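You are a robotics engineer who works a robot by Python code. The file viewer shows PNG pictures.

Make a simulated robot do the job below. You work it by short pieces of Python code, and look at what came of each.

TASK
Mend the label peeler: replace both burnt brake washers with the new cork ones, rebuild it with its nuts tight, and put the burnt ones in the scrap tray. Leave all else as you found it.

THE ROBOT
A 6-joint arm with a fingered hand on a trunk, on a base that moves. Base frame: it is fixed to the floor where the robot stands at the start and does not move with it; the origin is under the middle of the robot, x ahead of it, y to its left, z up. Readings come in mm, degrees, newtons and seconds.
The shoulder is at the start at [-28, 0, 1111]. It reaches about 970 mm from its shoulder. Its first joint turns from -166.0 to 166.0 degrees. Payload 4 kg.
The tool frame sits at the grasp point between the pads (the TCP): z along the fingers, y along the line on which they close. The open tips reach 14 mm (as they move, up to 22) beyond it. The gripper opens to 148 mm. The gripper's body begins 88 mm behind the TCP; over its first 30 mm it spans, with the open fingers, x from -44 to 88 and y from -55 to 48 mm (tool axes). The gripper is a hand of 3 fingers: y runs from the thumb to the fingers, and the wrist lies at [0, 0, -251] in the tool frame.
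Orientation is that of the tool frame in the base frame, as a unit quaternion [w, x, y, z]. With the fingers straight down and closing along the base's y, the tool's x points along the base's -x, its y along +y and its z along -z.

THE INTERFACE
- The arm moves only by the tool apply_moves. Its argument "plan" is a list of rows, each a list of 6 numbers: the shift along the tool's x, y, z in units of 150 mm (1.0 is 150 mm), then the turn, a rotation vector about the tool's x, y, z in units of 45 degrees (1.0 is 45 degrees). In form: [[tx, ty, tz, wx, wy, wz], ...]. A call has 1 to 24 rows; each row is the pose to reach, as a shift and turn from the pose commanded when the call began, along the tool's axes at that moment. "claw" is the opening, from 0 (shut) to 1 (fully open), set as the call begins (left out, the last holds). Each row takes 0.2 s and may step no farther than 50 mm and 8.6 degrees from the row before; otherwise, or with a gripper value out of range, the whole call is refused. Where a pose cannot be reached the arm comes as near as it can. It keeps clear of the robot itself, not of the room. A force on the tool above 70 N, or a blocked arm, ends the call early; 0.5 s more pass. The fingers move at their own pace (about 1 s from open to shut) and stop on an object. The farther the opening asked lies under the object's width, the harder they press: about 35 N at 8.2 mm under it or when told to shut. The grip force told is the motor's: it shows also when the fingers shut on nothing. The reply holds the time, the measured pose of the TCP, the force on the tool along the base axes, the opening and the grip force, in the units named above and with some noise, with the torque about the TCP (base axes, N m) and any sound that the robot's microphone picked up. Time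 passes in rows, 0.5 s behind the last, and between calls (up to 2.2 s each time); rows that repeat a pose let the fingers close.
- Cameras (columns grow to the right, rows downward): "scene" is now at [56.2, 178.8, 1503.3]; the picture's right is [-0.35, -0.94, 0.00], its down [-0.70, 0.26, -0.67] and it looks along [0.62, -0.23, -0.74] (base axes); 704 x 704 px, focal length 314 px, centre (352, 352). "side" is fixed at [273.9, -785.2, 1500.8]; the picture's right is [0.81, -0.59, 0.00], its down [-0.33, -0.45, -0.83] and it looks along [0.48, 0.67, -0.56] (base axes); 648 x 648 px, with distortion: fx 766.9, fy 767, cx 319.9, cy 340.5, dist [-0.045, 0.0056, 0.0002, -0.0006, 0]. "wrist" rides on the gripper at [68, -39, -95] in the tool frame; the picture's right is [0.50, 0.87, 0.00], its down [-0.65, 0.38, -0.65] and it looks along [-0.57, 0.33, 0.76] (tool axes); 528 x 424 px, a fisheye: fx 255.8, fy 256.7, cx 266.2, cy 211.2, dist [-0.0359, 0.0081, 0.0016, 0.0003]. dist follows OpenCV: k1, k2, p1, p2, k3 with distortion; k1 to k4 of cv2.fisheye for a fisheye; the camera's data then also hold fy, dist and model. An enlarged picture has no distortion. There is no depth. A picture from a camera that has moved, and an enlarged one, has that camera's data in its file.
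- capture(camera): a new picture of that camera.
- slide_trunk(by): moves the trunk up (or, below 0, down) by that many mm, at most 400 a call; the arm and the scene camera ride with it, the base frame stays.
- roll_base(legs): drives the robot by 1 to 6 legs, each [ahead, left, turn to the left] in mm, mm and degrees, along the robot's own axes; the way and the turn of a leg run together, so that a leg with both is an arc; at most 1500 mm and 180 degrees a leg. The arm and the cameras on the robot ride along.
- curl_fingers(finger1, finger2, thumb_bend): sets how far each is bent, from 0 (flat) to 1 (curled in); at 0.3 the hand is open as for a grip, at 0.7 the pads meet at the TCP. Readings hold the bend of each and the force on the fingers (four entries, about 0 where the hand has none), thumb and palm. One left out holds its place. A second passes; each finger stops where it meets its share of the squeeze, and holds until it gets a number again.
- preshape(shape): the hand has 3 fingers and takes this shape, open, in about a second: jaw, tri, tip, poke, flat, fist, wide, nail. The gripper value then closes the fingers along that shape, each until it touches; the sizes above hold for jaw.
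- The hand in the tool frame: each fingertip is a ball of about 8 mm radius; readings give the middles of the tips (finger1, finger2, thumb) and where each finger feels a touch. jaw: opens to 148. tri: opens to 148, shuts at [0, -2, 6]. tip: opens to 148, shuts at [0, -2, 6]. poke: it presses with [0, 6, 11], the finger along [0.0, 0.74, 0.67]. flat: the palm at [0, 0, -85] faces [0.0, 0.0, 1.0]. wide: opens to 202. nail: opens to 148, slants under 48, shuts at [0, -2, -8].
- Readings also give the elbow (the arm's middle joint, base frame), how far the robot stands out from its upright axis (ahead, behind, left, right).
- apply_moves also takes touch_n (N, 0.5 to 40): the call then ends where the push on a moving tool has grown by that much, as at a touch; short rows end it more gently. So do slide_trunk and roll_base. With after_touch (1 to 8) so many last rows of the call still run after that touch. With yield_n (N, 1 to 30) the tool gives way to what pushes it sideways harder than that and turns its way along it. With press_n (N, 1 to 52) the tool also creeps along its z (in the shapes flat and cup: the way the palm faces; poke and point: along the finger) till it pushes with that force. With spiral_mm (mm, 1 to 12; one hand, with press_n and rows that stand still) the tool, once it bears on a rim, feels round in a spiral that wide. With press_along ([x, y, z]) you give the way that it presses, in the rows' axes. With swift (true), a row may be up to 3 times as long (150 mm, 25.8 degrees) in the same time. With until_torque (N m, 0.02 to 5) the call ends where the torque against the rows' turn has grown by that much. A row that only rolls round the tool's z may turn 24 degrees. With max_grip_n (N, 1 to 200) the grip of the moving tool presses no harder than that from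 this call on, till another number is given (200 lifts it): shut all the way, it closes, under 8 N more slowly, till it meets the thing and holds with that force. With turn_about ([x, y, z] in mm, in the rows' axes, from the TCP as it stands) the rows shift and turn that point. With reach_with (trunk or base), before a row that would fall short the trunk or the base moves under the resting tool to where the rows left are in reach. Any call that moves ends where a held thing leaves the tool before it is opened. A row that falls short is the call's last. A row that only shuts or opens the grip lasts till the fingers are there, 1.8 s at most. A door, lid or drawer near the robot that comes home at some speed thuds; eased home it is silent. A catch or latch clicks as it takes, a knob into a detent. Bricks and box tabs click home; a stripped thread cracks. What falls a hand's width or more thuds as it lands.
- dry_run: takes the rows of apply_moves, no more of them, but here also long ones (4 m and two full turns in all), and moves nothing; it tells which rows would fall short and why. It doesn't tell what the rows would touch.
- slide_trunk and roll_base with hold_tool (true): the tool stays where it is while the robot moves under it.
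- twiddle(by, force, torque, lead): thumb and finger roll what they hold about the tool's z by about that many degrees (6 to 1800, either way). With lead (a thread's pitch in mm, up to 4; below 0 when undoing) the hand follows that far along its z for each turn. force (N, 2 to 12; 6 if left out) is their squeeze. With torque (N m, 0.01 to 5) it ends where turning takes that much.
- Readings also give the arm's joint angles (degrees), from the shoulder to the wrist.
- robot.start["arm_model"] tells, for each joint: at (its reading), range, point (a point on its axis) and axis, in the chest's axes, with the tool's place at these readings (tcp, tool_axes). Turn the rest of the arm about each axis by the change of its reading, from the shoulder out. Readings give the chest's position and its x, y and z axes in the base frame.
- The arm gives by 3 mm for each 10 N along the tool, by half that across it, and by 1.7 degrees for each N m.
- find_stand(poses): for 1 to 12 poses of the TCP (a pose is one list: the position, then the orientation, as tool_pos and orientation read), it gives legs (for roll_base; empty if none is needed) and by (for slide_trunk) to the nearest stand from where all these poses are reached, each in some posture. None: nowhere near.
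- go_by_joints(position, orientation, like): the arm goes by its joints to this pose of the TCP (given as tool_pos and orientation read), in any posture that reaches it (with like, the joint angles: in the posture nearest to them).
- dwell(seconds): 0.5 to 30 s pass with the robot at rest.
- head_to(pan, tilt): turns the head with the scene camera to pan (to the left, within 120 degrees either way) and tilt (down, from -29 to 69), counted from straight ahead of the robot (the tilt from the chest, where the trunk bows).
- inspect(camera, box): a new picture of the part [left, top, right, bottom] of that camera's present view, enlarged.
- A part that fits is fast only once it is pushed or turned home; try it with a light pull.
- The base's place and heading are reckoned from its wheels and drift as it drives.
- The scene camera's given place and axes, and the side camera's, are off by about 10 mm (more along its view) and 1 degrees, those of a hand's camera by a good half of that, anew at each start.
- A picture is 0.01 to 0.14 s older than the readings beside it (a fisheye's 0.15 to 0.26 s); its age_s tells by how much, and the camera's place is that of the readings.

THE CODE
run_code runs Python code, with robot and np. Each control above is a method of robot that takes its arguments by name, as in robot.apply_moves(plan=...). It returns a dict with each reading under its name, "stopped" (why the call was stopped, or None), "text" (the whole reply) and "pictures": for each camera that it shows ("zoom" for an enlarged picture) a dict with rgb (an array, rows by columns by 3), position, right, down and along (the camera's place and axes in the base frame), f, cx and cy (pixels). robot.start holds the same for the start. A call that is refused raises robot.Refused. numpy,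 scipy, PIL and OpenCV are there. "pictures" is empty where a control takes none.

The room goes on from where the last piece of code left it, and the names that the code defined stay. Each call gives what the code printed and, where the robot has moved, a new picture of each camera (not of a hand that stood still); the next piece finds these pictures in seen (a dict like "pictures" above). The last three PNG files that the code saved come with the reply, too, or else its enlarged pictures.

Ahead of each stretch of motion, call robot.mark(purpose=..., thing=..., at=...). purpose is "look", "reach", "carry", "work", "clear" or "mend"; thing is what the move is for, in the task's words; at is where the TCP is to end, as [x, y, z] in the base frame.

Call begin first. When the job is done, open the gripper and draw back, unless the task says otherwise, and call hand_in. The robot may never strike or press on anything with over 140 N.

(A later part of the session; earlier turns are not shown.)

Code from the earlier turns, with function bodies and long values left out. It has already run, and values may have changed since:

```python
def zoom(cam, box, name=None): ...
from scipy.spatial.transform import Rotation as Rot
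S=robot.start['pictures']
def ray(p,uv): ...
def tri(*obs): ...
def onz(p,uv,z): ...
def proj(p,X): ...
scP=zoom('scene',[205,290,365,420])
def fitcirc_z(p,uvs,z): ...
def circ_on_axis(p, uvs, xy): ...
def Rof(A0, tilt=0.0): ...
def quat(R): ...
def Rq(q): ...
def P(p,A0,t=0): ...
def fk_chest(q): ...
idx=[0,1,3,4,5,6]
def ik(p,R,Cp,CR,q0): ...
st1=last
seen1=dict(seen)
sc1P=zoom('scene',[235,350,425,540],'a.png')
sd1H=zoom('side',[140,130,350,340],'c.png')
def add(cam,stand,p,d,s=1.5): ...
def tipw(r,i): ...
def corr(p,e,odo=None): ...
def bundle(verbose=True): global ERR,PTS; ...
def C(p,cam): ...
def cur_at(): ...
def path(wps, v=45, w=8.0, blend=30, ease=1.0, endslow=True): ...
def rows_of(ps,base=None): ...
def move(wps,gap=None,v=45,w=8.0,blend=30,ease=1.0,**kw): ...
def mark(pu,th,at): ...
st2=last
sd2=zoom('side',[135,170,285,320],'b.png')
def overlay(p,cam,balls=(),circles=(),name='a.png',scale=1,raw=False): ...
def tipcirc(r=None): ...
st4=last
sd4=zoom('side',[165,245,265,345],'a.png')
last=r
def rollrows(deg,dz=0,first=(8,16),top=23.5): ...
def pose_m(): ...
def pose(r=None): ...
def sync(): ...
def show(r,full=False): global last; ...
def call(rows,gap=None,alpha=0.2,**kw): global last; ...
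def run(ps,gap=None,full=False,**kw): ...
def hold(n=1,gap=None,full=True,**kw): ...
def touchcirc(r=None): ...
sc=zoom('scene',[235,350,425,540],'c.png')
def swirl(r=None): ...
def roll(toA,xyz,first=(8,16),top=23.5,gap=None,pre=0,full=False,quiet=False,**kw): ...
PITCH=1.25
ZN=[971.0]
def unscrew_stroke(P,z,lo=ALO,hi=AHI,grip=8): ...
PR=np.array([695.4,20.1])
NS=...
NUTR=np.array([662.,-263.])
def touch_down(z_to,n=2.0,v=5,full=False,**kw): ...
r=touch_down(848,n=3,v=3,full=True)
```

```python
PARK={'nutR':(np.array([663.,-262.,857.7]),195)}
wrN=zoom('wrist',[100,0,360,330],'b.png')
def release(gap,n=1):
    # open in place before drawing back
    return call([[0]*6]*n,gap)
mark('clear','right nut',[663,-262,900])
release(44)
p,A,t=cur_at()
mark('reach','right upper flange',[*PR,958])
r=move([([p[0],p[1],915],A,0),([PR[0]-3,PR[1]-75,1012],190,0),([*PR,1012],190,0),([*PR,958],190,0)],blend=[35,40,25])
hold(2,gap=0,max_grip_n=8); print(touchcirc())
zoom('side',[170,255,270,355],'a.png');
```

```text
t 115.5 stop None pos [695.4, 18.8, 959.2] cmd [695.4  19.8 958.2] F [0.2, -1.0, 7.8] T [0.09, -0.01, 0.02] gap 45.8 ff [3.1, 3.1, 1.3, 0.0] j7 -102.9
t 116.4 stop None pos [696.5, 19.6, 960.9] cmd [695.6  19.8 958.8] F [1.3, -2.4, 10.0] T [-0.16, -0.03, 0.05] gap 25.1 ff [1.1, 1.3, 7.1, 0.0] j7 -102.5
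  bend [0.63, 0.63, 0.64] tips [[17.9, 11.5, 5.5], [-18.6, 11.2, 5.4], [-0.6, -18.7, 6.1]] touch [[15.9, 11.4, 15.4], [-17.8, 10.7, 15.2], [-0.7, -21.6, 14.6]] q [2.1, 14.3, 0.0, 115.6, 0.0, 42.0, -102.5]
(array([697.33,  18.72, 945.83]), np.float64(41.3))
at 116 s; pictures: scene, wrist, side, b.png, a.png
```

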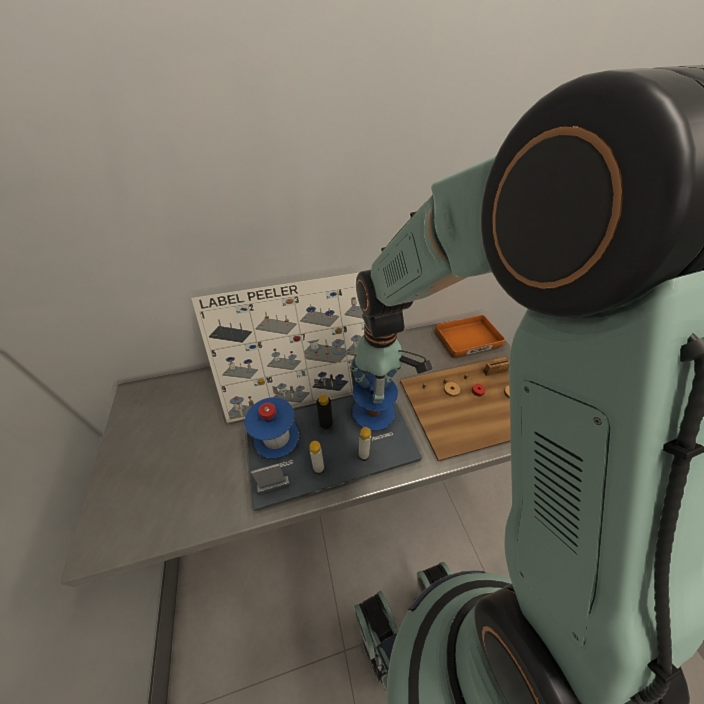

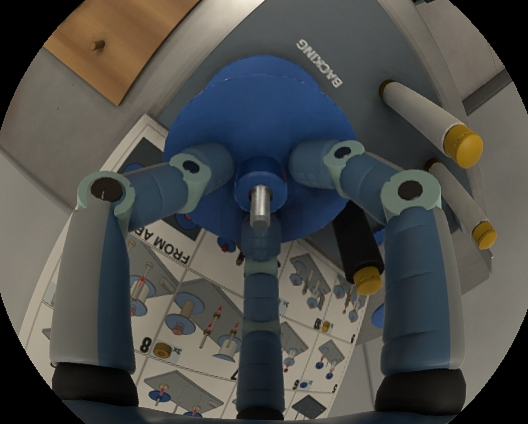

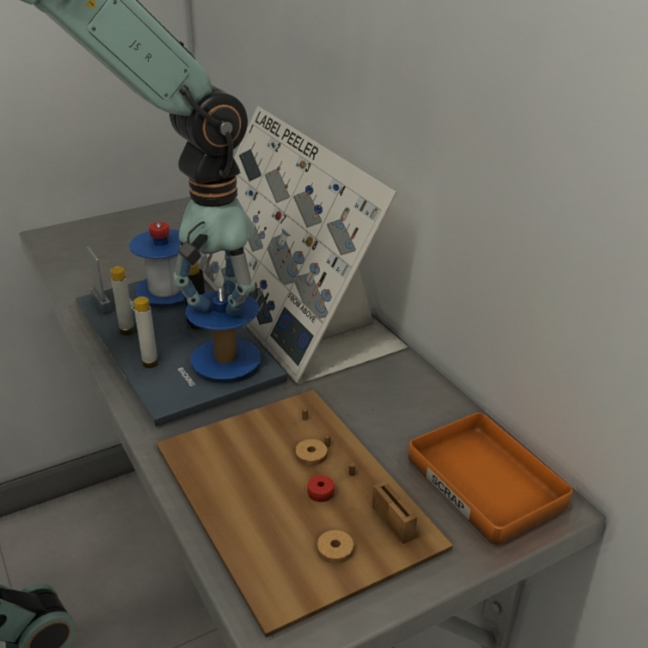

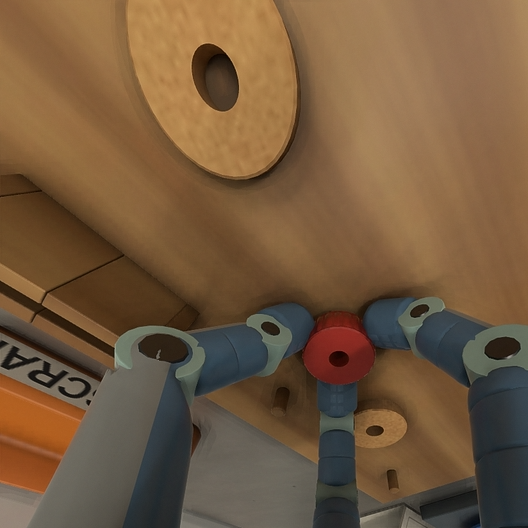

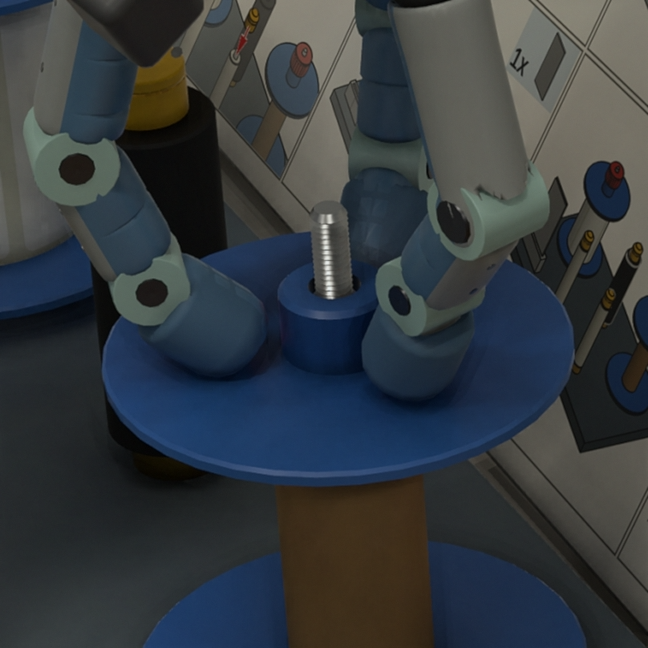

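```python
move([([*PR,962.0],190,0)],v=3,alpha=0)
hold(2,alpha=0); print(touchcirc())
zoom('side',[170,255,270,355],'a.png');
```

```text
t 117.5 stop None pos [695.6, 19.7, 959.4] cmd [695.4  20.1 962. ] F [-0.7, -0.1, -0.6] T [0.01, 0.02, 0.01] gap 17.5 ff [4.9, 4.6, 4.3, 0.1] j7 -103.1
t 118.1 stop None pos [695.6, 19.8, 959.3] cmd [695.4  20.1 962. ] F [0.2, -0.2, -1.3] T [-0.02, -0.01, -0.03] gap 18.3 ff [4.1, 3.0, 3.7, 0.0] j7 -103.1
  bend [0.67, 0.67, 0.65] tips [[12.4, 6.9, 4.5], [-13.0, 7.0, 4.9], [0.6, -16.3, 4.8]] touch [[9.6, 5.0, 5.1], [-9.6, 5.9, 5.1], [0.9, -12.2, 5.1]] q [2.4, 14.1, 0.0, 115.7, 0.8, 42.1, -103.1]
(array([696.01,  19.07, 954.2 ]), np.float64(22.9))
at 118 s; pictures: scene, wrist, side, a.png
```

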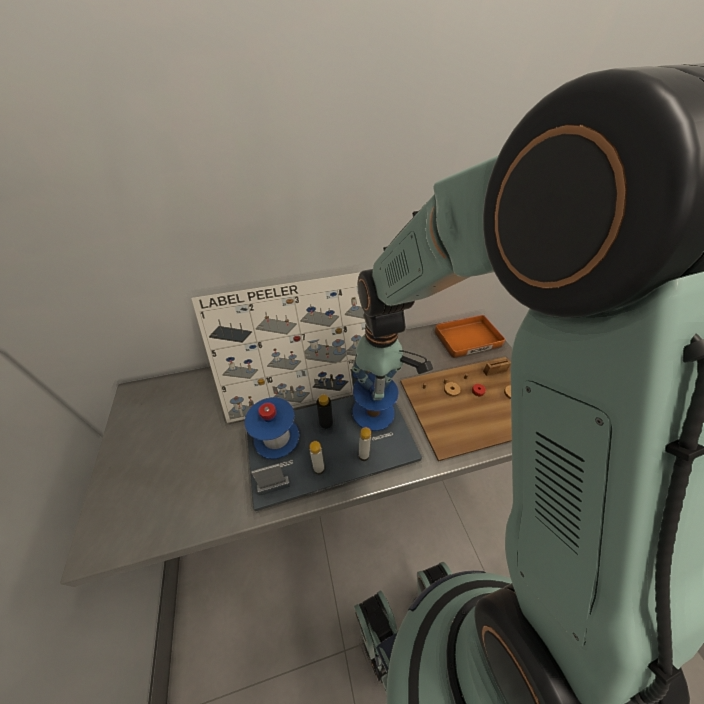

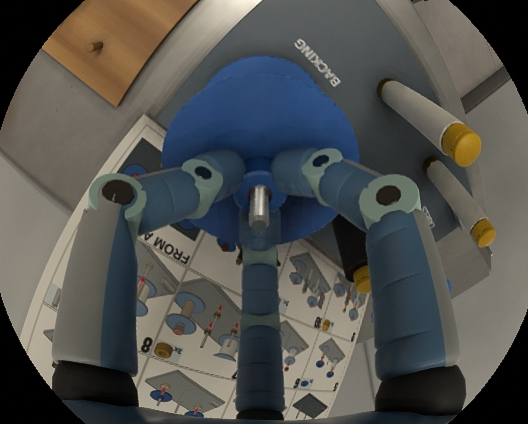

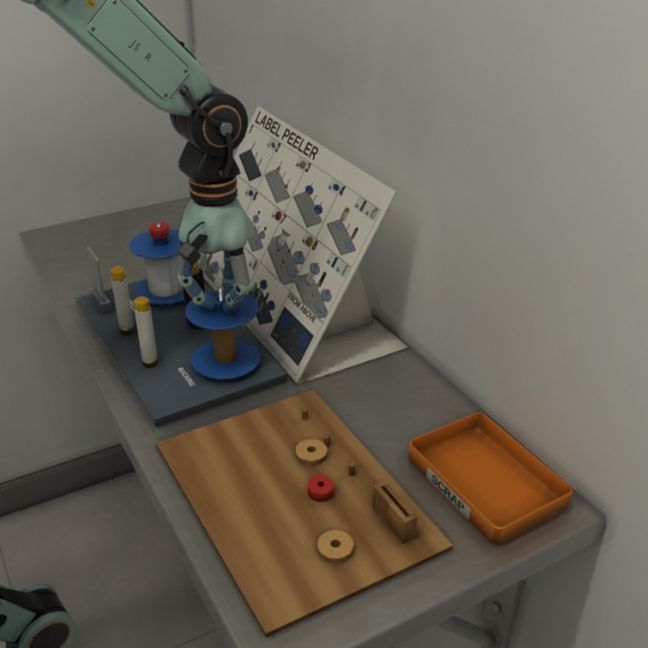

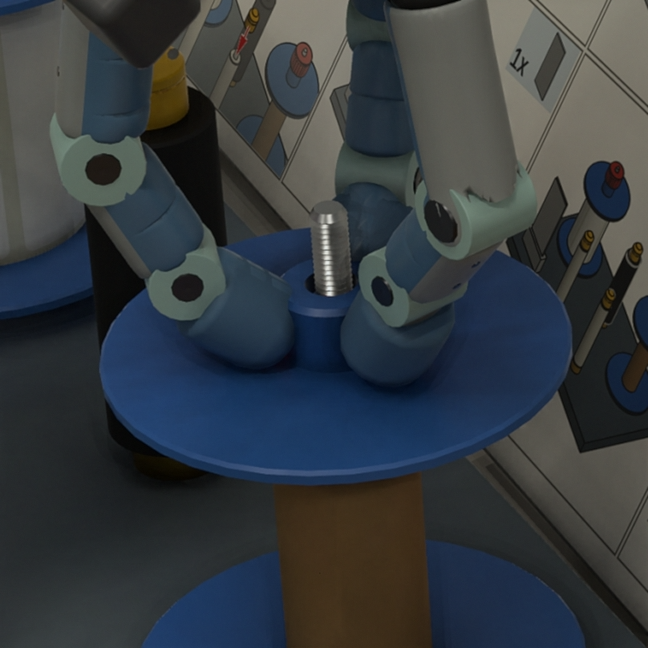

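```python
ZB=843.5
UF=np.array([591.,-130.])
mark('carry','right upper flange',[*UF,862])
r=move([([*PR,1012],190,0),([640,-62,1005],186,0),([*UF,925],180,0),([*UF,868],180,0)],blend=[14,40,30],v=40)
if not r['stopped']: r=touch_down(855,n=2.5,v=4,full=True)
zoom('side',[150,380,330,560],'a.png');
```

```text
t 120.5 stop None pos [587.5, -129.5, 867.7] cmd [ 590.3 -129.9  867.9] F [1.0, -0.5, 0.7] T [-0.01, 0.03, 0.02] gap 17.0 ff [5.5, 7.4, 5.5, 0.0] j7 -126.6
t 121.8 stop stopped in row 4: the force on the tool changed by as much as was asked; the commanded pose now lies on the row's line, as far along as the tool got pos [590.4, -129.4, 861.3] cmd [ 590.4 -129.4  861.3] F [-0.1, 0.3, 0.4] T [-0.03, -0.01, 0.02] gap 18.0 ff [5.8, 7.6, 6.3, 0.0] j7 -126.6
  bend [0.68, 0.66, 0.65] tips [[10.5, 7.5, 4.7], [-13.6, 7.8, 4.4], [0.2, -14.3, 5.7]] touch [[7.9, 6.6, 5.3], [-10.9, 7.0, 4.7], [-1.4, -10.2, 4.8]] q [27.0, 21.3, 0.0, 130.4, 10.2, 21.4, -126.6]
at 122 s; pictures: scene, wrist, side, a.png
```

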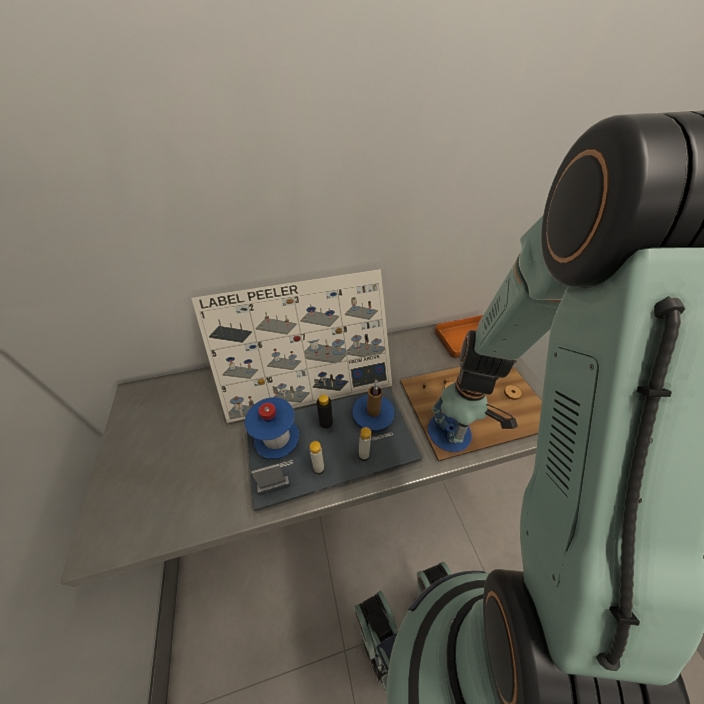

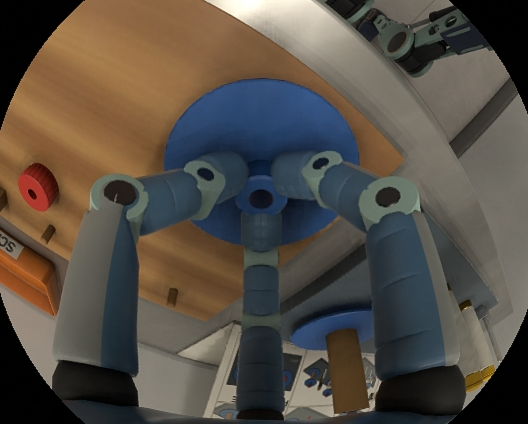

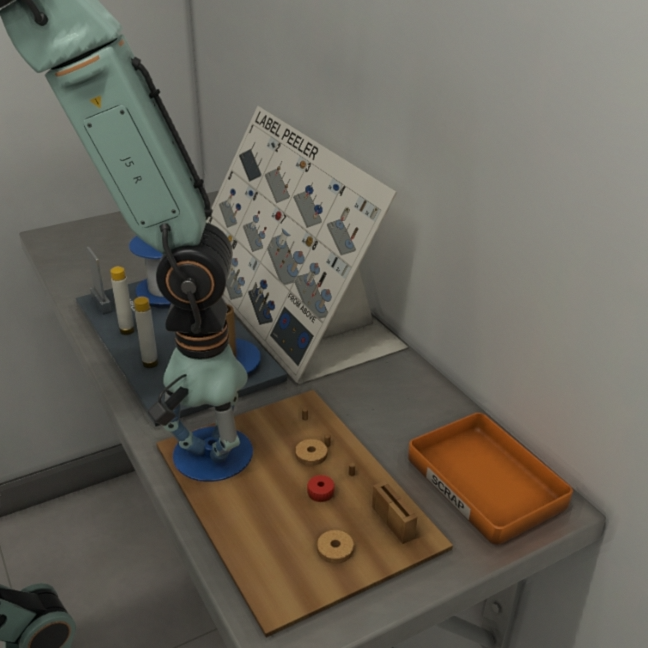

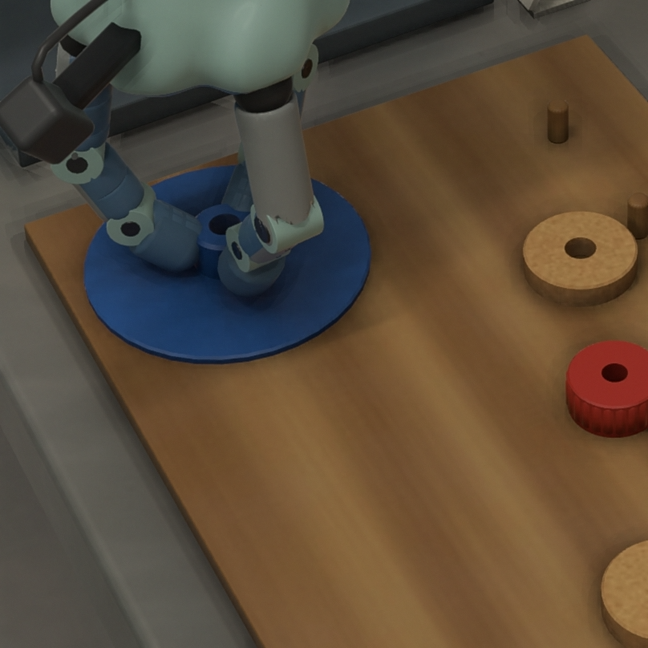

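```python
PARK['ufR']=(np.array([590.4,-129.6,861.5]),180)
mark('clear','right upper flange',[590,-130,900])
release(52)
p,A,t=cur_at()
mark('reach','backing core',[*PR,933])
r=move([([p[0],p[1],925],A,0),([PR[0]-35,PR[1]-50,1012],180,0),([*PR,1012],180,0),([*PR,933],180,0)],blend=[35,30,22])
hold(2,gap=0,max_grip_n=8); print(touchcirc())
zoom('side',[170,265,280,385],'a.png');
```

```text
t 125.6 stop None pos [694.9, 18.0, 934.1] cmd [695.3  19.7 933.2] F [-0.1, 1.0, -0.1] T [-0.02, 0.0, 0.0] gap 52.0 ff [0.1, 0.0, 0.0, 0.0] j7 -93.2
t 127.6 stop None pos [694.8, 18.3, 933.6] cmd [695.2  19.4 933.3] F [0.2, 0.8, 0.0] T [0.02, 0.02, 0.04] gap 29.6 ff [6.6, 6.3, 6.1, 0.0] j7 -93.2
  bend [0.63, 0.63, 0.62] tips [[19.3, 10.3, 5.2], [-17.6, 11.4, 5.2], [0.6, -20.7, 4.6]] touch [[14.0, 6.7, 4.5], [-13.0, 8.8, 4.7], [-1.3, -15.6, 5.2]] q [2.4, 17.0, 0.0, 116.9, 0.6, 37.9, -93.2]
(array([694.9 ,  18.28, 928.8 ]), np.float64(31.2))
at 128 s; pictures: scene, wrist, side, a.png
```

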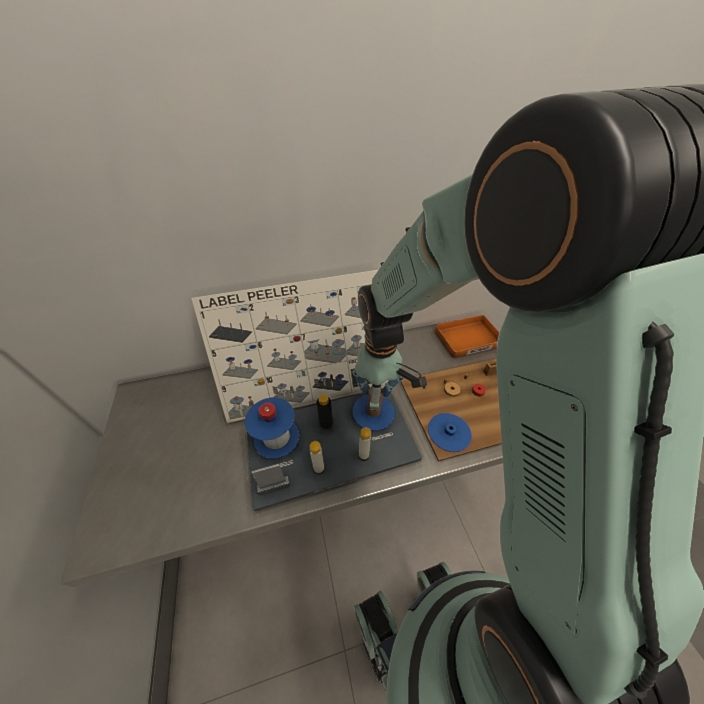

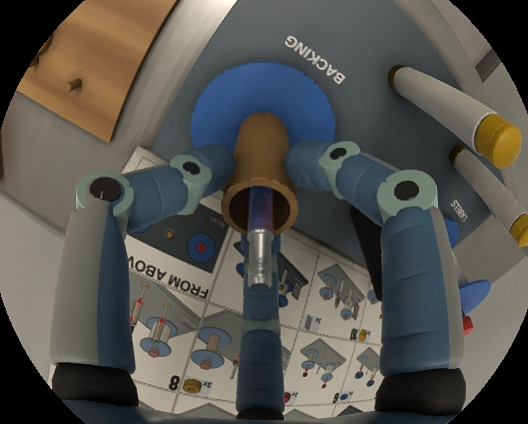

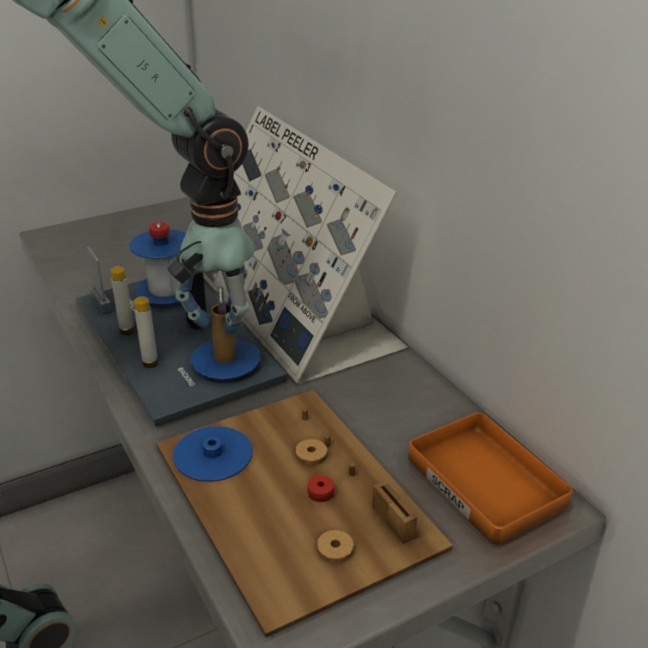

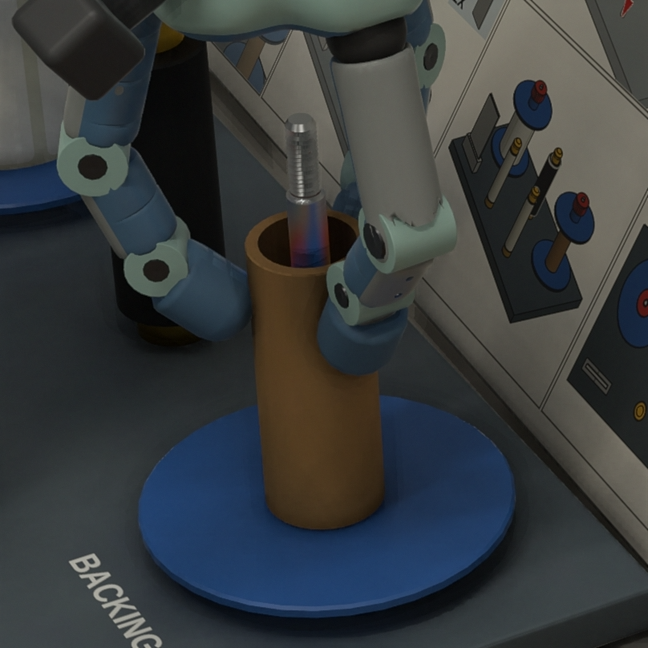

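```python
PR=np.array([695.2,19.6])
CO=np.array([671.,-128.])
mark('carry','backing core',[*CO,914])
r=move([([*PR,1075],180,0),([*CO,1060],180,0),([*CO,921],180,0)],blend=[18,55],v=40)
if not r['stopped']: r=touch_down(905,n=2.0,v=4,full=True)
zoom('side',[170,280,350,480],'a.png');
```

```text
t 130.4 stop None pos [670.0, -128.2, 918.5] cmd [ 670.8 -128.   920.5] F [-0.1, 0.3, 0.3] T [-0.01, -0.02, -0.01] gap 29.4 ff [6.3, 6.4, 6.0, 0.0] j7 -116.9
t 131.7 stop stopped in row 4: the force on the tool changed by as much as was asked; the commanded pose now lies on the row's line, as far along as the tool got pos [669.5, -128.6, 912.6] cmd [ 669.5 -128.6  912.6] F [0.8, -0.4, 0.0] T [0.02, 0.02, 0.0] gap 29.1 ff [6.4, 6.6, 6.3, 0.0] j7 -116.9
  bend [0.63, 0.63, 0.62] tips [[18.1, 11.4, 5.0], [-18.0, 10.4, 4.6], [0.6, -20.7, 4.6]] touch [[13.2, 7.3, 5.6], [-13.4, 7.5, 4.9], [-0.4, -14.9, 5.8]] q [22.4, 20.7, 0.0, 116.1, 5.4, 35.7, -116.9]
at 132 s; pictures: scene, wrist, side, a.png
```

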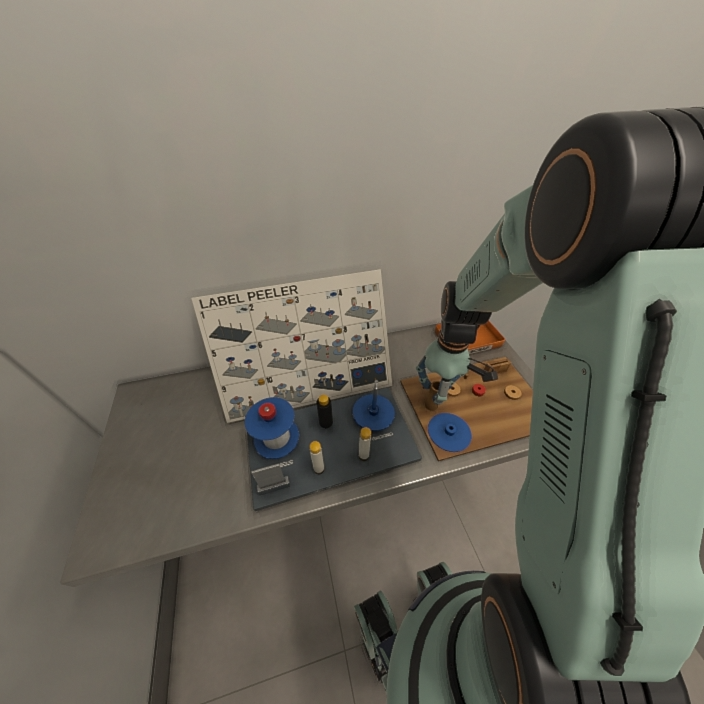

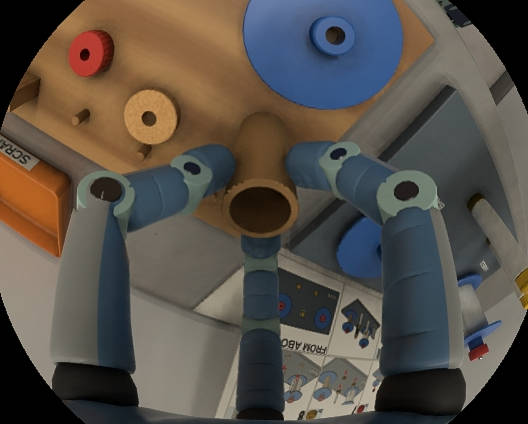

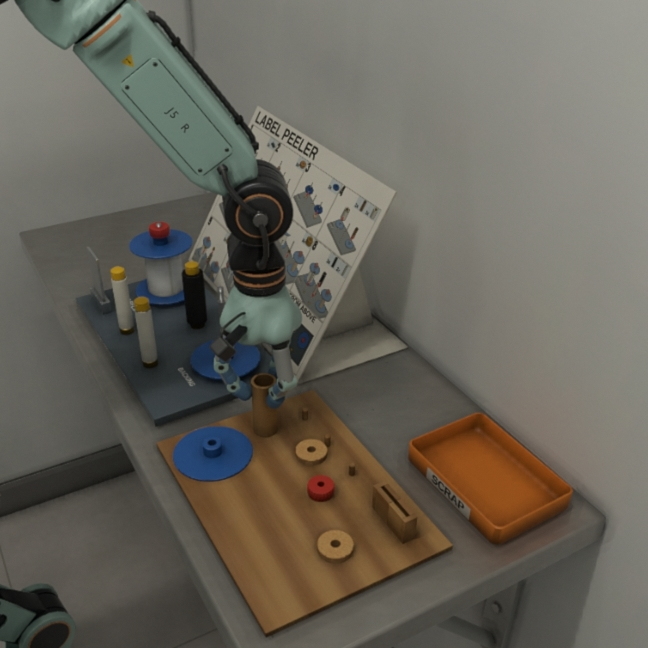

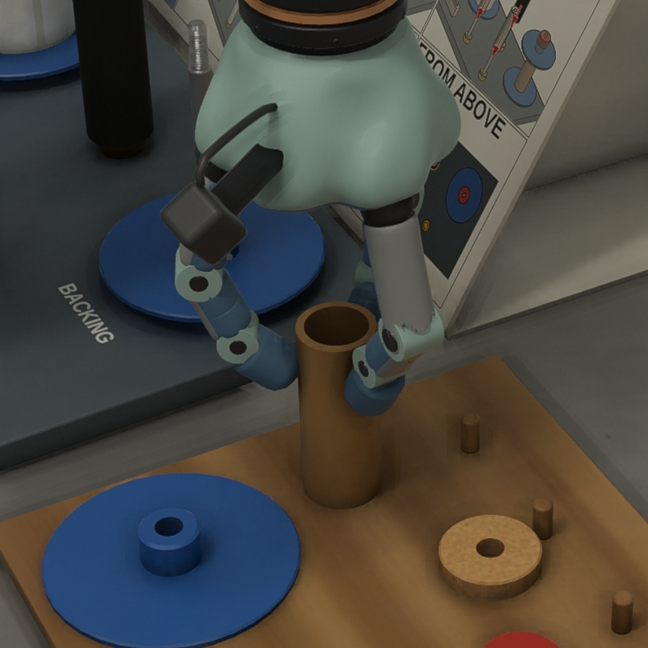

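```python
PARK['coreR']=(np.array([670.,-128.4,913.]),180)
def infinger(pic,uv,p,R,az,off):
    o,d=ray(C(pic,'side'),uv); o=R.T@(o-p); d=R.T@d
    e=np.array([np.cos(np.radians(az)),np.sin(np.radians(az)),0]); n=np.array([-e[1],e[0],0])
    s=np.sign(o@n)*off
    X=o+d*(s-o@n)/(d@n); return round(X@e,1),round(X[2],1)
zz=zoom('side',[170,255,270,355])
for nm,pic,st,uvs in [('open',sd1H,pose(st1),[(123,345),(95,439),(85,487)]),('r24',sd2,pose(st2),[(136,302),(192,395),(252,425)]),('r20',sd4,pose(st4),[(57,158),(134,290),(212,342)]),('r14',zz,(np.array([695.4,20.1,960.3]),Rof(190)),[(102,168),(186,288),(258,328)])]:
    print(nm,[infinger(pic,uv,*st,30,o) for uv,o in zip(uvs,(10,9,0))])
print('MCP',infinger(sd2,(178,170),*pose(st2),30,0))
sdF=zoom('side',[170,280,290,400],'a.png'); scF=zoom('scene',[330,360,420,450],'b.png')
```

```text
open [(np.float64(65.7), np.float64(-47.6)), (np.float64(77.3), np.float64(-15.4)), (np.float64(83.3), np.float64(6.6))]
r24 [(np.float64(55.1), np.float64(-42.1)), (np.float64(41.4), np.float64(-10.5)), (np.float64(25.8), np.float64(4.4))]
r20 [(np.float64(51.5), np.float64(-39.0)), (np.float64(38.7), np.float64(-7.5)), (np.float64(25.2), np.float64(10.2))]
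r14 [(np.float64(46.4), np.float64(-39.4)), (np.float64(31.7), np.float64(-8.1)), (np.float64(16.6), np.float64(9.3))]
MCP (np.float64(40.5), np.float64(-80.3))
at 132 s; pictures: a.png, b.png
```

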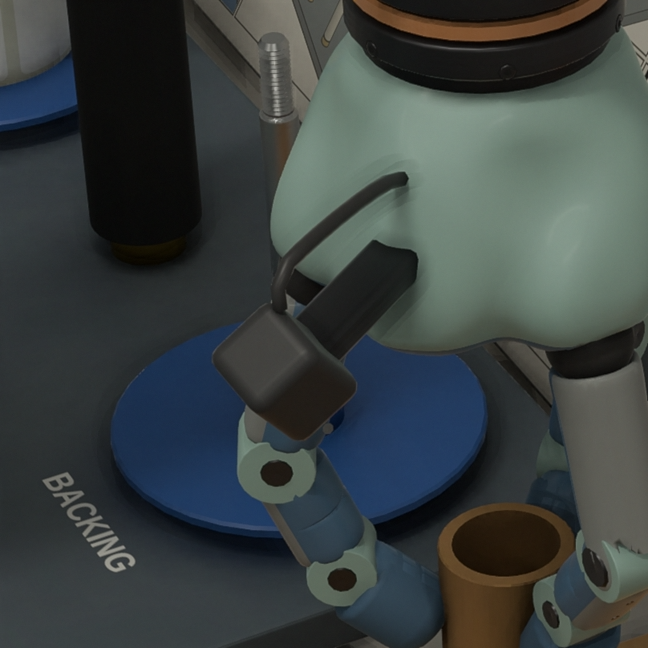

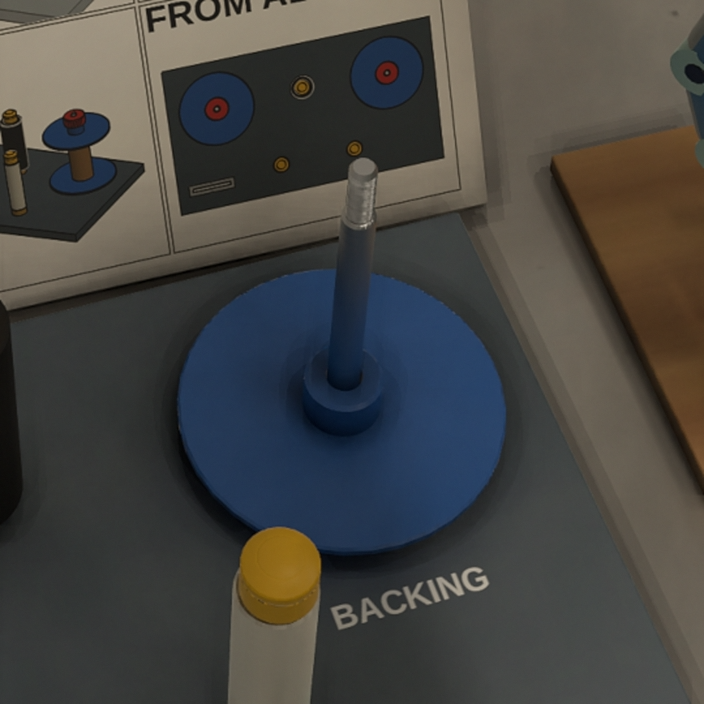

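```python
Csc=C(sc,'scene')
OB={k:onz(Csc,uv,z)[:2] for k,uv,z in [('K',(328,181),957.7),('W1',(297,357),957.7),('W2',(485,305),957.7),('p1',(63,454),944.8),('p2',(163,426),944.8),('L',(117,219),977)]}
print({k:v.round(1) for k,v in OB.items()})
cBR=onz(C(sc1P,'scene'),(583,150),836); 
cardBR=tri((C(scP,'scene'),(603,212)),(C(S['side'],'side'),(297,382)))[0]; cardTR=tri((C(seen1['scene'],'scene'),(380,269)),(C(S['side'],'side'),(395,192)))[0]; cardTL=tri((C(seen1['scene'],'scene'),(192,297)),(C(S['side'],'side'),(258,107)))[0]
print(cardBR,cardTR,cardTL)
Z0=851.5
def finger_pts(az,r):
    rr=[8,15,24,36,60,82]
    pip=(np.interp(r,rr,[42,46,53,58,64,66]),np.interp(r,rr,[-38,-39,-41,-42,-45,-47]))
    dip=(np.interp(r,rr,[24,31,40,50,66,77]),np.interp(r,rr,[-8,-8,-10,-12,-14,-15]))
    J=np.array([(37,-88),pip,dip,(r,5.5)],float); e=np.array([np.cos(np.radians(az)),np.sin(np.radians(az)),0])
    P=np.outer(J[:,0],e)+np.outer(J[:,1],[0,0,1]); out=[]
    for a,b in zip(P[:-1],P[1:]): out+=[a+(b-a)*s for s in np.linspace(0,1,8)]
    return np.array(out)
FAZ=[30,150,270]
def hand_model(rs):
    M={}
    for i in range(3): M['f%d'%i]=(finger_pts(FAZ[i],rs[i]),10)
    g=[(x,y,z) for x in np.linspace(-44,44,12) for y in np.linspace(-48,48,13) for z in np.linspace(-136,-87,7) if (abs(x)/44)**4+(abs(y)/48)**4<=1.3]
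    M['palm']=(np.array(g),1)
    M['wrist']=(np.array([(0,0,z) for z in np.linspace(-150,-260,8)]),45)
    M['cam']=(np.array([(74,-43,-103),(55,-32,-108)]),20)
    return M
def pinch(pair,D,delta,theta):
    # pair=(A,B): A is the more closed finger; returns radii, pinch point, tilt vector, azimuth of the low side (tool)
    m=np.sqrt((D*D-delta**2/4)/3); rA,rB=m-delta/2,m+delta/2
    e=lambda i:np.array([np.cos(np.radians(FAZ[i])),np.sin(np.radians(FAZ[i])),0])
    A=rA*e(pair[0]); B=rB*e(pair[1]); third=3-sum(pair)
    n=np.cross(B-A,[0,0,1.]); n/=np.linalg.norm(n)
    if n@e(third)<0: n=-n
    ax=np.cross(n,[0,0,-1.])
    return dict(rA=rA,rB=rB,c=(A+B)/2+[0,0,5.5],w=ax[:2]*theta,low=np.degrees(np.arctan2(-n[1],-n[0]))%360,pair=pair,third=third)
def Rgen(A,w): return Rof(A)@Rot.from_rotvec(np.radians([w[0],w[1],0])).as_matrix()
def dcyl(P,xy,r,top):
    h=np.linalg.norm(P[:,:2]-xy,axis=1)-r; v=P[:,2]-top
    return np.where((h>0)&(v>0),np.hypot(h,v),np.maximum(h,v))
def obstacles(extra={}):
    O={'K':lambda P:dcyl(P,OB['K'],17,961),'W1':lambda P:dcyl(P,OB['W1'],11,961),'W2':lambda P:dcyl(P,OB['W2'],11,961),
       'plate':lambda P:np.min([dcyl(P,OB['p1']+(OB['p2']-OB['p1'])*s,3,948) for s in np.linspace(0,1,10)],0)}
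    ex=cardTL-cardTR; ex/=np.linalg.norm(ex); ey=cardTR-cardBR; ey-=ex*(ey@ex); Lc=np.linalg.norm(ey); ey/=Lc; ez=np.cross(ex,ey)
    def card(P):
        q=P-cardBR; a=q@ex; b=q@ey
        return np.sqrt((q@ez)**2+(a-np.clip(a,0,420))**2+(b-np.clip(b,0,Lc))**2)
    O['card']=card
    for k,(xy,r,top) in extra.items(): O[k]=(lambda xy,r,top:lambda P:dcyl(P,np.array(xy),r,top))(xy,r,top)
    return O
def clear(p,R,rs,O,n=4):
    out=[]
    for k,(P,r) in hand_model(rs).items():
        W=P@R.T+p
        for ko,f in O.items(): out.append((round(float(f(W).min()-r),1),k,ko))
    return sorted(out)[:n]
Cp=np.array(last['chest position']); CR=np.array(last['chest axes']).T
def ikA(p,R,A):
    best=None
    for q5 in (0,40,-40):
        q,e=ik(p,R,Cp,CR,[0,30,0,90,q5,50,np.clip(88-A,-170,170)])
        if best is None or e<best[1]-.5: best=(q,e)
    return best[0].round(0)[idx].tolist(),round(best[1],1)
PL=OB['L']
for nm,post,leans in [('R',PR,(215,230,245)),('L',PL,(60,75,90,105,120))]:
  for pair in [(0,1),(2,1)]:
    g=pinch(pair,52,21,41)
    for lean in leans:
        A=(lean+g['low']+75)%360-75; R=Rgen(A,g['w']); p=np.r_[post,Z0+10]-R@g['c']
        rs=[0,0,0]; rs[pair[0]]=g['rA']+10; rs[pair[1]]=g['rB']+10; rs[g['third']]=75
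        O=obstacles({'core':((670,-128),16,924),'post':(post,5,980)})
        print(nm,pair,lean,round(A),ikA(p,R,A),clear(p,R,rs,O,5))
```

```text
{'K': array([708.2, 135.2]), 'W1': array([612.4, 182.1]), 'W2': array([605. ,  82.5]), 'p1': array([611.4, 301.7]), 'p2': array([607.7, 253.4]), 'L': array([712.4, 250.1])}
[762.8 -61.1 835.1] [ 911.6  -78.4 1099.3] [ 955.4  337.1 1099. ]
R (0, 1) 215 -67 ([20.0, 27.0, 136.0, 114.0, 39.0, 26.0], np.float64(0.0)) [(6.8, 'palm', 'post'), (7.1, 'f2', 'post'), (18.8, 'f0', 'post'), (20.6, 'f1', 'post'), (35.8, 'f1', 'W2')]
R (0, 1) 230 -52 ([23.0, 29.0, 129.0, 91.0, 42.0, 33.0], np.float64(0.0)) [(6.8, 'palm', 'post'), (7.1, 'f2', 'post'), (18.8, 'f0', 'post'), (20.6, 'f1', 'post'), (24.7, 'palm', 'core')]
R (0, 1) 245 -37 ([23.0, 32.0, 122.0, 73.0, 47.0, 38.0], np.float64(0.0)) [(6.8, 'palm', 'post'), (7.1, 'f2', 'post'), (16.2, 'palm', 'core'), (18.8, 'f0', 'post'), (20.6, 'f1', 'post')]
R (2, 1) 215 77 ([18.0, 26.0, 140.0, 119.0, 40.0, -121.0], np.float64(0.0)) [(-11.8, 'cam', 'W2'), (6.3, 'palm', 'post'), (7.1, 'f0', 'post'), (18.8, 'f2', 'post'), (20.6, 'f1', 'post')]
R (2, 1) 230 92 ([22.0, 28.0, 134.0, 95.0, 42.0, -114.0], np.float64(0.0)) [(6.0, 'cam', 'W2'), (6.3, 'palm', 'post'), (7.1, 'f0', 'post'), (18.8, 'f2', 'post'), (20.6, 'f1', 'post')]
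R (2, 1) 245 107 ([23.0, 30.0, 126.0, 75.0, 46.0, -109.0], np.float64(0.0)) [(6.3, 'palm', 'post'), (7.1, 'f0', 'post'), (18.8, 'f2', 'post'), (19.5, 'f0', 'K'), (20.6, 'f1', 'post')]
L (0, 1) 60 138 ([-34.0, 54.0, 70.0, -20.0, 88.0, -5.0], np.float64(0.0)) [(6.8, 'palm', 'post'), (7.1, 'f2', 'post'), (18.8, 'f0', 'post'), (20.6, 'f1', 'post'), (29.8, 'f2', 'W1')]
L (0, 1) 75 153 ([-37.0, 51.0, 78.0, -28.0, 82.0, -11.0], np.float64(0.0)) [(6.8, 'palm', 'post'), (7.1, 'f2', 'post'), (10.7, 'cam', 'plate'), (18.8, 'f0', 'post'), (20.6, 'f1', 'post')]
L (0, 1) 90 168 ([-40.0, 47.0, 86.0, -37.0, 74.0, -16.0], np.float64(0.0)) [(2.2, 'cam', 'plate'), (6.8, 'palm', 'post'), (7.1, 'f2', 'post'), (18.8, 'f0', 'post'), (20.6, 'f1', 'post')]
L (0, 1) 105 183 ([-42.0, 44.0, 95.0, -46.0, 66.0, -20.0], np.float64(0.0)) [(1.5, 'cam', 'plate'), (6.8, 'palm', 'post'), (7.1, 'f2', 'post'), (18.4, 'f2', 'K'), (18.8, 'f0', 'post')]
L (0, 1) 120 198 ([-43.0, 40.0, 104.0, -57.0, 58.0, -21.0], np.float64(0.0)) [(4.4, 'cam', 'plate'), (6.6, 'palm', 'plate'), (6.8, 'palm', 'post'), (7.1, 'f2', 'post'), (16.0, 'wrist', 'plate')]
L (2, 1) 60 282 ([-32.0, 55.0, 67.0, -21.0, 90.0, -150.0], np.float64(0.0)) [(6.3, 'palm', 'post'), (7.1, 'f0', 'post'), (18.4, 'f0', 'K'), (18.8, 'f2', 'post'), (20.6, 'f1', 'post')]
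L (2, 1) 75 -63 ([-31.0, 58.0, 59.0, -22.0, 92.0, 172.0], np.float64(91.3)) [(6.3, 'palm', 'post'), (7.1, 'f0', 'post'), (18.8, 'f2', 'post'), (20.1, 'f0', 'K'), (20.6, 'f1', 'post')]
L (2, 1) 90 -48 ([-34.0, 52.0, 71.0, -28.0, 81.0, 172.0], np.float64(70.1)) [(6.3, 'palm', 'post'), (7.1, 'f0', 'post'), (18.8, 'f2', 'post'), (20.6, 'f1', 'post'), (31.8, 'f0', 'K')]
L (2, 1) 105 -33 ([-37.0, 47.0, 82.0, -36.0, 72.0, 172.0], np.float64(53.8)) [(6.3, 'palm', 'post'), (7.1, 'f0', 'post'), (18.8, 'f2', 'post'), (20.6, 'f1', 'post'), (35.4, 'f1', 'plate')]
L (2, 1) 120 -18 ([-39.0, 42.0, 92.0, -44.0, 62.0, 172.0], np.float64(42.5)) [(6.3, 'palm', 'post'), (7.1, 'f0', 'post'), (18.8, 'f2', 'post'), (20.6, 'f1', 'post'), (22.2, 'palm', 'plate')]
at 132 s; pictures: none, as the robot has not moved
```

```python
def ev(nm,post,pair,lean,D=52,delta=21,th=41,z=Z0+10,extra={'core':((670,-128),16,924)}):
    g=pinch(pair,D,delta,th)
    A=(lean+g['low']+75)%360-75; R=Rgen(A,g['w']); p=np.r_[post,z]-R@g['c']
    rs=[0,0,0]; rs[pair[0]]=g['rA']+10; rs[pair[1]]=g['rB']+10; rs[g['third']]=75
    print(nm,pair,lean,round(A),ikA(p,R,A),clear(p,R,rs,obstacles(extra),3))
for lean in (240,255,270,285,300): ev('R',PR,(2,1),lean)
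for lean in (255,270): ev('R',PR,(0,1),lean)
for lean in (240,270,300): ev('park',(579,-239),(2,1),lean,z=863)
for lean in (270,300): ev('park',(552,-347),(2,1),lean,z=853)
for lean in (55,65): ev('L',PL,(0,1),lean)
for xy in [(680,430),(650,420)]:
  for lean in (60,): ev('parkL',xy,(0,1),lean,z=858)
for xy in [(600,-300),(690,-200),(627,-341)]:
  for lean in (60,30,0): ev('burntL',xy,(0,1),lean,z=853)
```

```text
R (2, 1) 240 102 ([23.0, 29.0, 129.0, 82.0, 44.0, -110.0], np.float64(0.0)) [(19.1, 'f0', 'K'), (23.2, 'cam', 'W2'), (40.5, 'f1', 'card')]
R (2, 1) 255 117 ([23.0, 32.0, 121.0, 64.0, 50.0, -107.0], np.float64(0.0)) [(22.2, 'palm', 'core'), (24.1, 'f0', 'K'), (33.2, 'wrist', 'core')]
R (2, 1) 270 132 ([22.0, 35.0, 113.0, 51.0, 57.0, -106.0], np.float64(0.0)) [(17.1, 'palm', 'core'), (30.1, 'wrist', 'core'), (33.9, 'f1', 'card')]
R (2, 1) 285 147 ([20.0, 38.0, 105.0, 40.0, 64.0, -107.0], np.float64(0.0)) [(24.0, 'palm', 'core'), (26.9, 'f0', 'W2'), (32.6, 'f1', 'card')]
R (2, 1) 300 162 ([18.0, 41.0, 97.0, 30.0, 70.0, -110.0], np.float64(0.0)) [(18.9, 'f0', 'W2'), (33.2, 'f1', 'card'), (38.2, 'palm', 'core')]
R (0, 1) 255 -27 ([23.0, 34.0, 116.0, 63.0, 51.0, 40.0], np.float64(0.0)) [(20.7, 'palm', 'core'), (30.0, 'wrist', 'core'), (34.2, 'f0', 'card')]
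R (0, 1) 270 -12 ([21.0, 37.0, 108.0, 50.0, 58.0, 41.0], np.float64(0.0)) [(25.6, 'f2', 'K'), (27.5, 'palm', 'core'), (27.9, 'cam', 'card')]
park (2, 1) 240 102 ([60.0, 39.0, 111.0, 48.0, 62.0, -110.0], np.float64(0.0)) [(65.7, 'f0', 'core'), (118.5, 'f1', 'core'), (131.3, 'f2', 'core')]
park (2, 1) 270 132 ([54.0, 44.0, 97.0, 29.0, 74.0, -116.0], np.float64(0.0)) [(100.2, 'f1', 'core'), (100.7, 'f0', 'core'), (141.2, 'palm', 'core')]
park (2, 1) 300 162 ([47.0, 47.0, 87.0, 13.0, 81.0, -128.0], np.float64(0.0)) [(85.9, 'f1', 'core'), (116.5, 'palm', 'core'), (135.3, 'f0', 'core')]
park (2, 1) 270 132 ([62.0, 55.0, 76.0, 24.0, 85.0, -117.0], np.float64(0.0)) [(185.6, 'f0', 'core'), (210.3, 'f1', 'core'), (243.0, 'palm', 'core')]
park (2, 1) 300 162 ([55.0, 58.0, 67.0, 8.0, 92.0, -132.0], np.float64(0.0)) [(194.8, 'f1', 'core'), (221.6, 'f0', 'core'), (225.8, 'palm', 'core')]
L (0, 1) 55 133 ([-33.0, 55.0, 68.0, -18.0, 90.0, -3.0], np.float64(0.0)) [(29.7, 'f2', 'W1'), (39.2, 'f1', 'card'), (40.9, 'cam', 'plate')]
L (0, 1) 65 143 ([-35.0, 53.0, 72.0, -23.0, 86.0, -7.0], np.float64(0.0)) [(24.7, 'cam', 'plate'), (31.3, 'f2', 'W1'), (38.8, 'f1', 'card')]
parkL (0, 1) 60 138 ([-48.0, 79.0, 20.0, -15.0, 115.0, -1.0], np.float64(3.5)) [(73.5, 'f2', 'plate'), (98.8, 'f1', 'card'), (137.9, 'f1', 'plate')]
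parkL (0, 1) 60 138 ([-49.0, 69.0, 42.0, -13.0, 105.0, 4.0], np.float64(0.0)) [(64.5, 'f2', 'plate'), (111.5, 'f1', 'plate'), (117.7, 'f1', 'card')]
burntL (0, 1) 60 138 ([25.0, 36.0, 114.0, -59.0, 45.0, -22.0], np.float64(0.0)) [(45.0, 'palm', 'core'), (48.8, 'wrist', 'core'), (88.4, 'f0', 'core')]
burntL (0, 1) 30 108 ([27.0, 43.0, 96.0, -34.0, 62.0, -22.0], np.float64(0.0)) [(58.9, 'palm', 'core'), (68.5, 'wrist', 'core'), (76.6, 'cam', 'core')]
burntL (0, 1) 0 78 ([33.0, 50.0, 80.0, -18.0, 78.0, -13.0], np.float64(0.0)) [(57.4, 'cam', 'core'), (94.9, 'f0', 'core'), (99.9, 'palm', 'core')]
burntL (0, 1) 60 138 ([10.0, 40.0, 102.0, -46.0, 56.0, -24.0], np.float64(0.0)) [(-23.7, 'f0', 'core'), (-4.9, 'palm', 'core'), (16.3, 'cam', 'core')]
burntL (0, 1) 30 108 ([15.0, 47.0, 84.0, -27.0, 73.0, -18.0], np.float64(0.0)) [(1.6, 'f0', 'core'), (17.8, 'palm', 'core'), (19.2, 'cam', 'core')]
burntL (0, 1) 0 78 ([21.0, 54.0, 70.0, -11.0, 87.0, -6.0], np.float64(0.0)) [(19.9, 'f0', 'core'), (24.3, 'f2', 'core'), (41.1, 'cam', 'core')]
burntL (0, 1) 60 138 ([28.0, 39.0, 105.0, -56.0, 46.0, -30.0], np.float64(0.0)) [(75.5, 'palm', 'core'), (76.7, 'wrist', 'core'), (112.8, 'f0', 'core')]
burntL (0, 1) 30 108 ([30.0, 48.0, 86.0, -34.0, 66.0, -28.0], np.float64(0.0)) [(94.3, 'cam', 'core'), (102.8, 'palm', 'core'), (108.6, 'wrist', 'core')]
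burntL (0, 1) 0 78 ([35.0, 56.0, 66.0, -18.0, 85.0, -17.0], np.float64(0.0)) [(90.4, 'cam', 'core'), (134.1, 'f0', 'core'), (136.6, 'palm', 'core')]
at 132 s; pictures: none, as the robot has not moved
```

```python
def cur_at():
    p,R=pose()
    z=R[:,2]; d=np.array([0,0,-1.]); ax=np.cross(d,z); s=np.linalg.norm(ax)
    sw=Rot.from_rotvec(ax/s*np.arctan2(s,d@z)) if s>1e-9 else Rot.identity()
    Ry=sw.inv().as_matrix()@R
    A=np.degrees(np.arctan2(Ry[1,0],Ry[0,0]))
    q=last['joint angles']; guess=88-q[0]-q[6]-0.7*q[4]
    A=A+360*round((guess-A)/360)
    return p,A,np.degrees(Ry.T@sw.as_rotvec())[:2]
def path(wps,v=45,w=8.0,blend=30,ease=1.0,endslow=True):
    p0,A,t=cur_at()
    W=[np.r_[p0,A,t]]
    for wp in wps:
        a=wp[1] if len(wp)>1 and wp[1] is not None else W[-1][3]; tt=wp[2] if len(wp)>2 and wp[2] is not None else W[-1][4:]
        W.append(np.r_[wp[0],a,np.zeros(2)+tt])
    W=np.array(W,float)
    def dist(a,b): return max(np.linalg.norm(a[:3]-b[:3])/v,np.degrees(Rot.from_matrix(Rgen(a[3],a[4:]).T@Rgen(b[3],b[4:])).magnitude())/w,1e-6)
    K=[W[0]]
    for i in range(1,len(W)-1):
        la=max(np.linalg.norm(W[i,:3]-W[i-1,:3]),1e-6); lb=max(np.linalg.norm(W[i+1,:3]-W[i,:3]),1e-6)
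        bl=blend[i-1] if isinstance(blend,(list,tuple)) else blend
        a=W[i]+(W[i-1]-W[i])*min(.5,bl/la); b=W[i]+(W[i+1]-W[i])*min(.5,bl/lb)
        K+=list(np.linspace(K[-1],a,8)[1:-1])
        for s in np.linspace(0,1,12): K.append((1-s)**2*a+2*s*(1-s)*W[i]+s*s*b)
    K+=list(np.linspace(K[-1],W[-1],8)[1:]); D=np.array(K)
    L=np.r_[0,np.cumsum([dist(a,b) for a,b in zip(D[:-1],D[1:])])]; T=L[-1]
    n=1
    while True:
        k=np.arange(n)+.5
        sp=np.minimum(1,np.minimum(k/ease/1.25,(n-k)/ease/1.75 if endslow else 1e9)) if ease>0 else np.ones(n)
        if sp.sum()>=T: break
        n+=1
    s=np.cumsum(sp)/sp.sum()*T
    Q=np.stack([np.interp(s,L,D[:,j]) for j in range(6)],1)
    return [(q[:3],Rgen(q[3],q[4:])) for q in Q]
def bend(r): return float(0.3+(82-r)/185)
def curl(rs):
    global last
    kw={k:bend(r) for k,r in zip(('finger1','finger2','thumb_bend'),rs) if r is not None}
    r=robot.curl_fingers(**kw); show(r,True); print('  r',np.hypot(*np.array(r['fingertips'])[:,:2].T).round(1)); return r
def gpose(g,lean,xyz,near=150):
    A=lean+g['low']; A+=360*round((near-A)/360)
    return (np.array(xyz,float)-Rgen(A,g['w'])@g['c'],A,g['w'])
def pathclear(ps,rs,O):
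    return min((clear(p,R,rs,O,1)[0]+(i,) for i,(p,R) in enumerate(ps)))
GH=pinch((2,1),36.4,16,39); print(GH)
rs=[75,45,29]
O=obstacles({'post':(PR,5,980)})
p,A,t=cur_at(); print(p,A,t)
wps=[([p[0],p[1],965],A,0),gpose(GH,283,[PR[0]+3,PR[1]-45,1008]),gpose(GH,283,[*PR,1008]),gpose(GH,283,[*PR,900])]
ps=path(wps,blend=[25,30,20])
print(len(ps),pathclear(ps,rs,O),pathclear(ps[2:],rs,obstacles({'core':((670,-128),16,924)})))
print(robot.dry_run(plan=rows_of(ps))['text'])
```

```text
{'rA': np.float64(12.501707245983198), 'rB': np.float64(28.501707245983198), 'c': array([-12.34160126,   0.87457319,   5.5       ]), 'w': array([-26.44628842,  28.66345807]), 'low': np.float64(222.69612457730352), 'pair': (2, 1), 'third': 0}
[ 669.5 -128.6  912.6] 180.0 [0.         0.11459152]
12 (10.0, 'f0', 'post', 11) (30.6, 'f0', 'W2', 9)
every row is in reach
fingertips at the last pose, as now bent (base frame): [[678.0, 38.0, 919.0], [707.0, 24.0, 902.0], [673.0, 9.0, 897.0]]
at 132 s; pictures: scene, wrist, side
```

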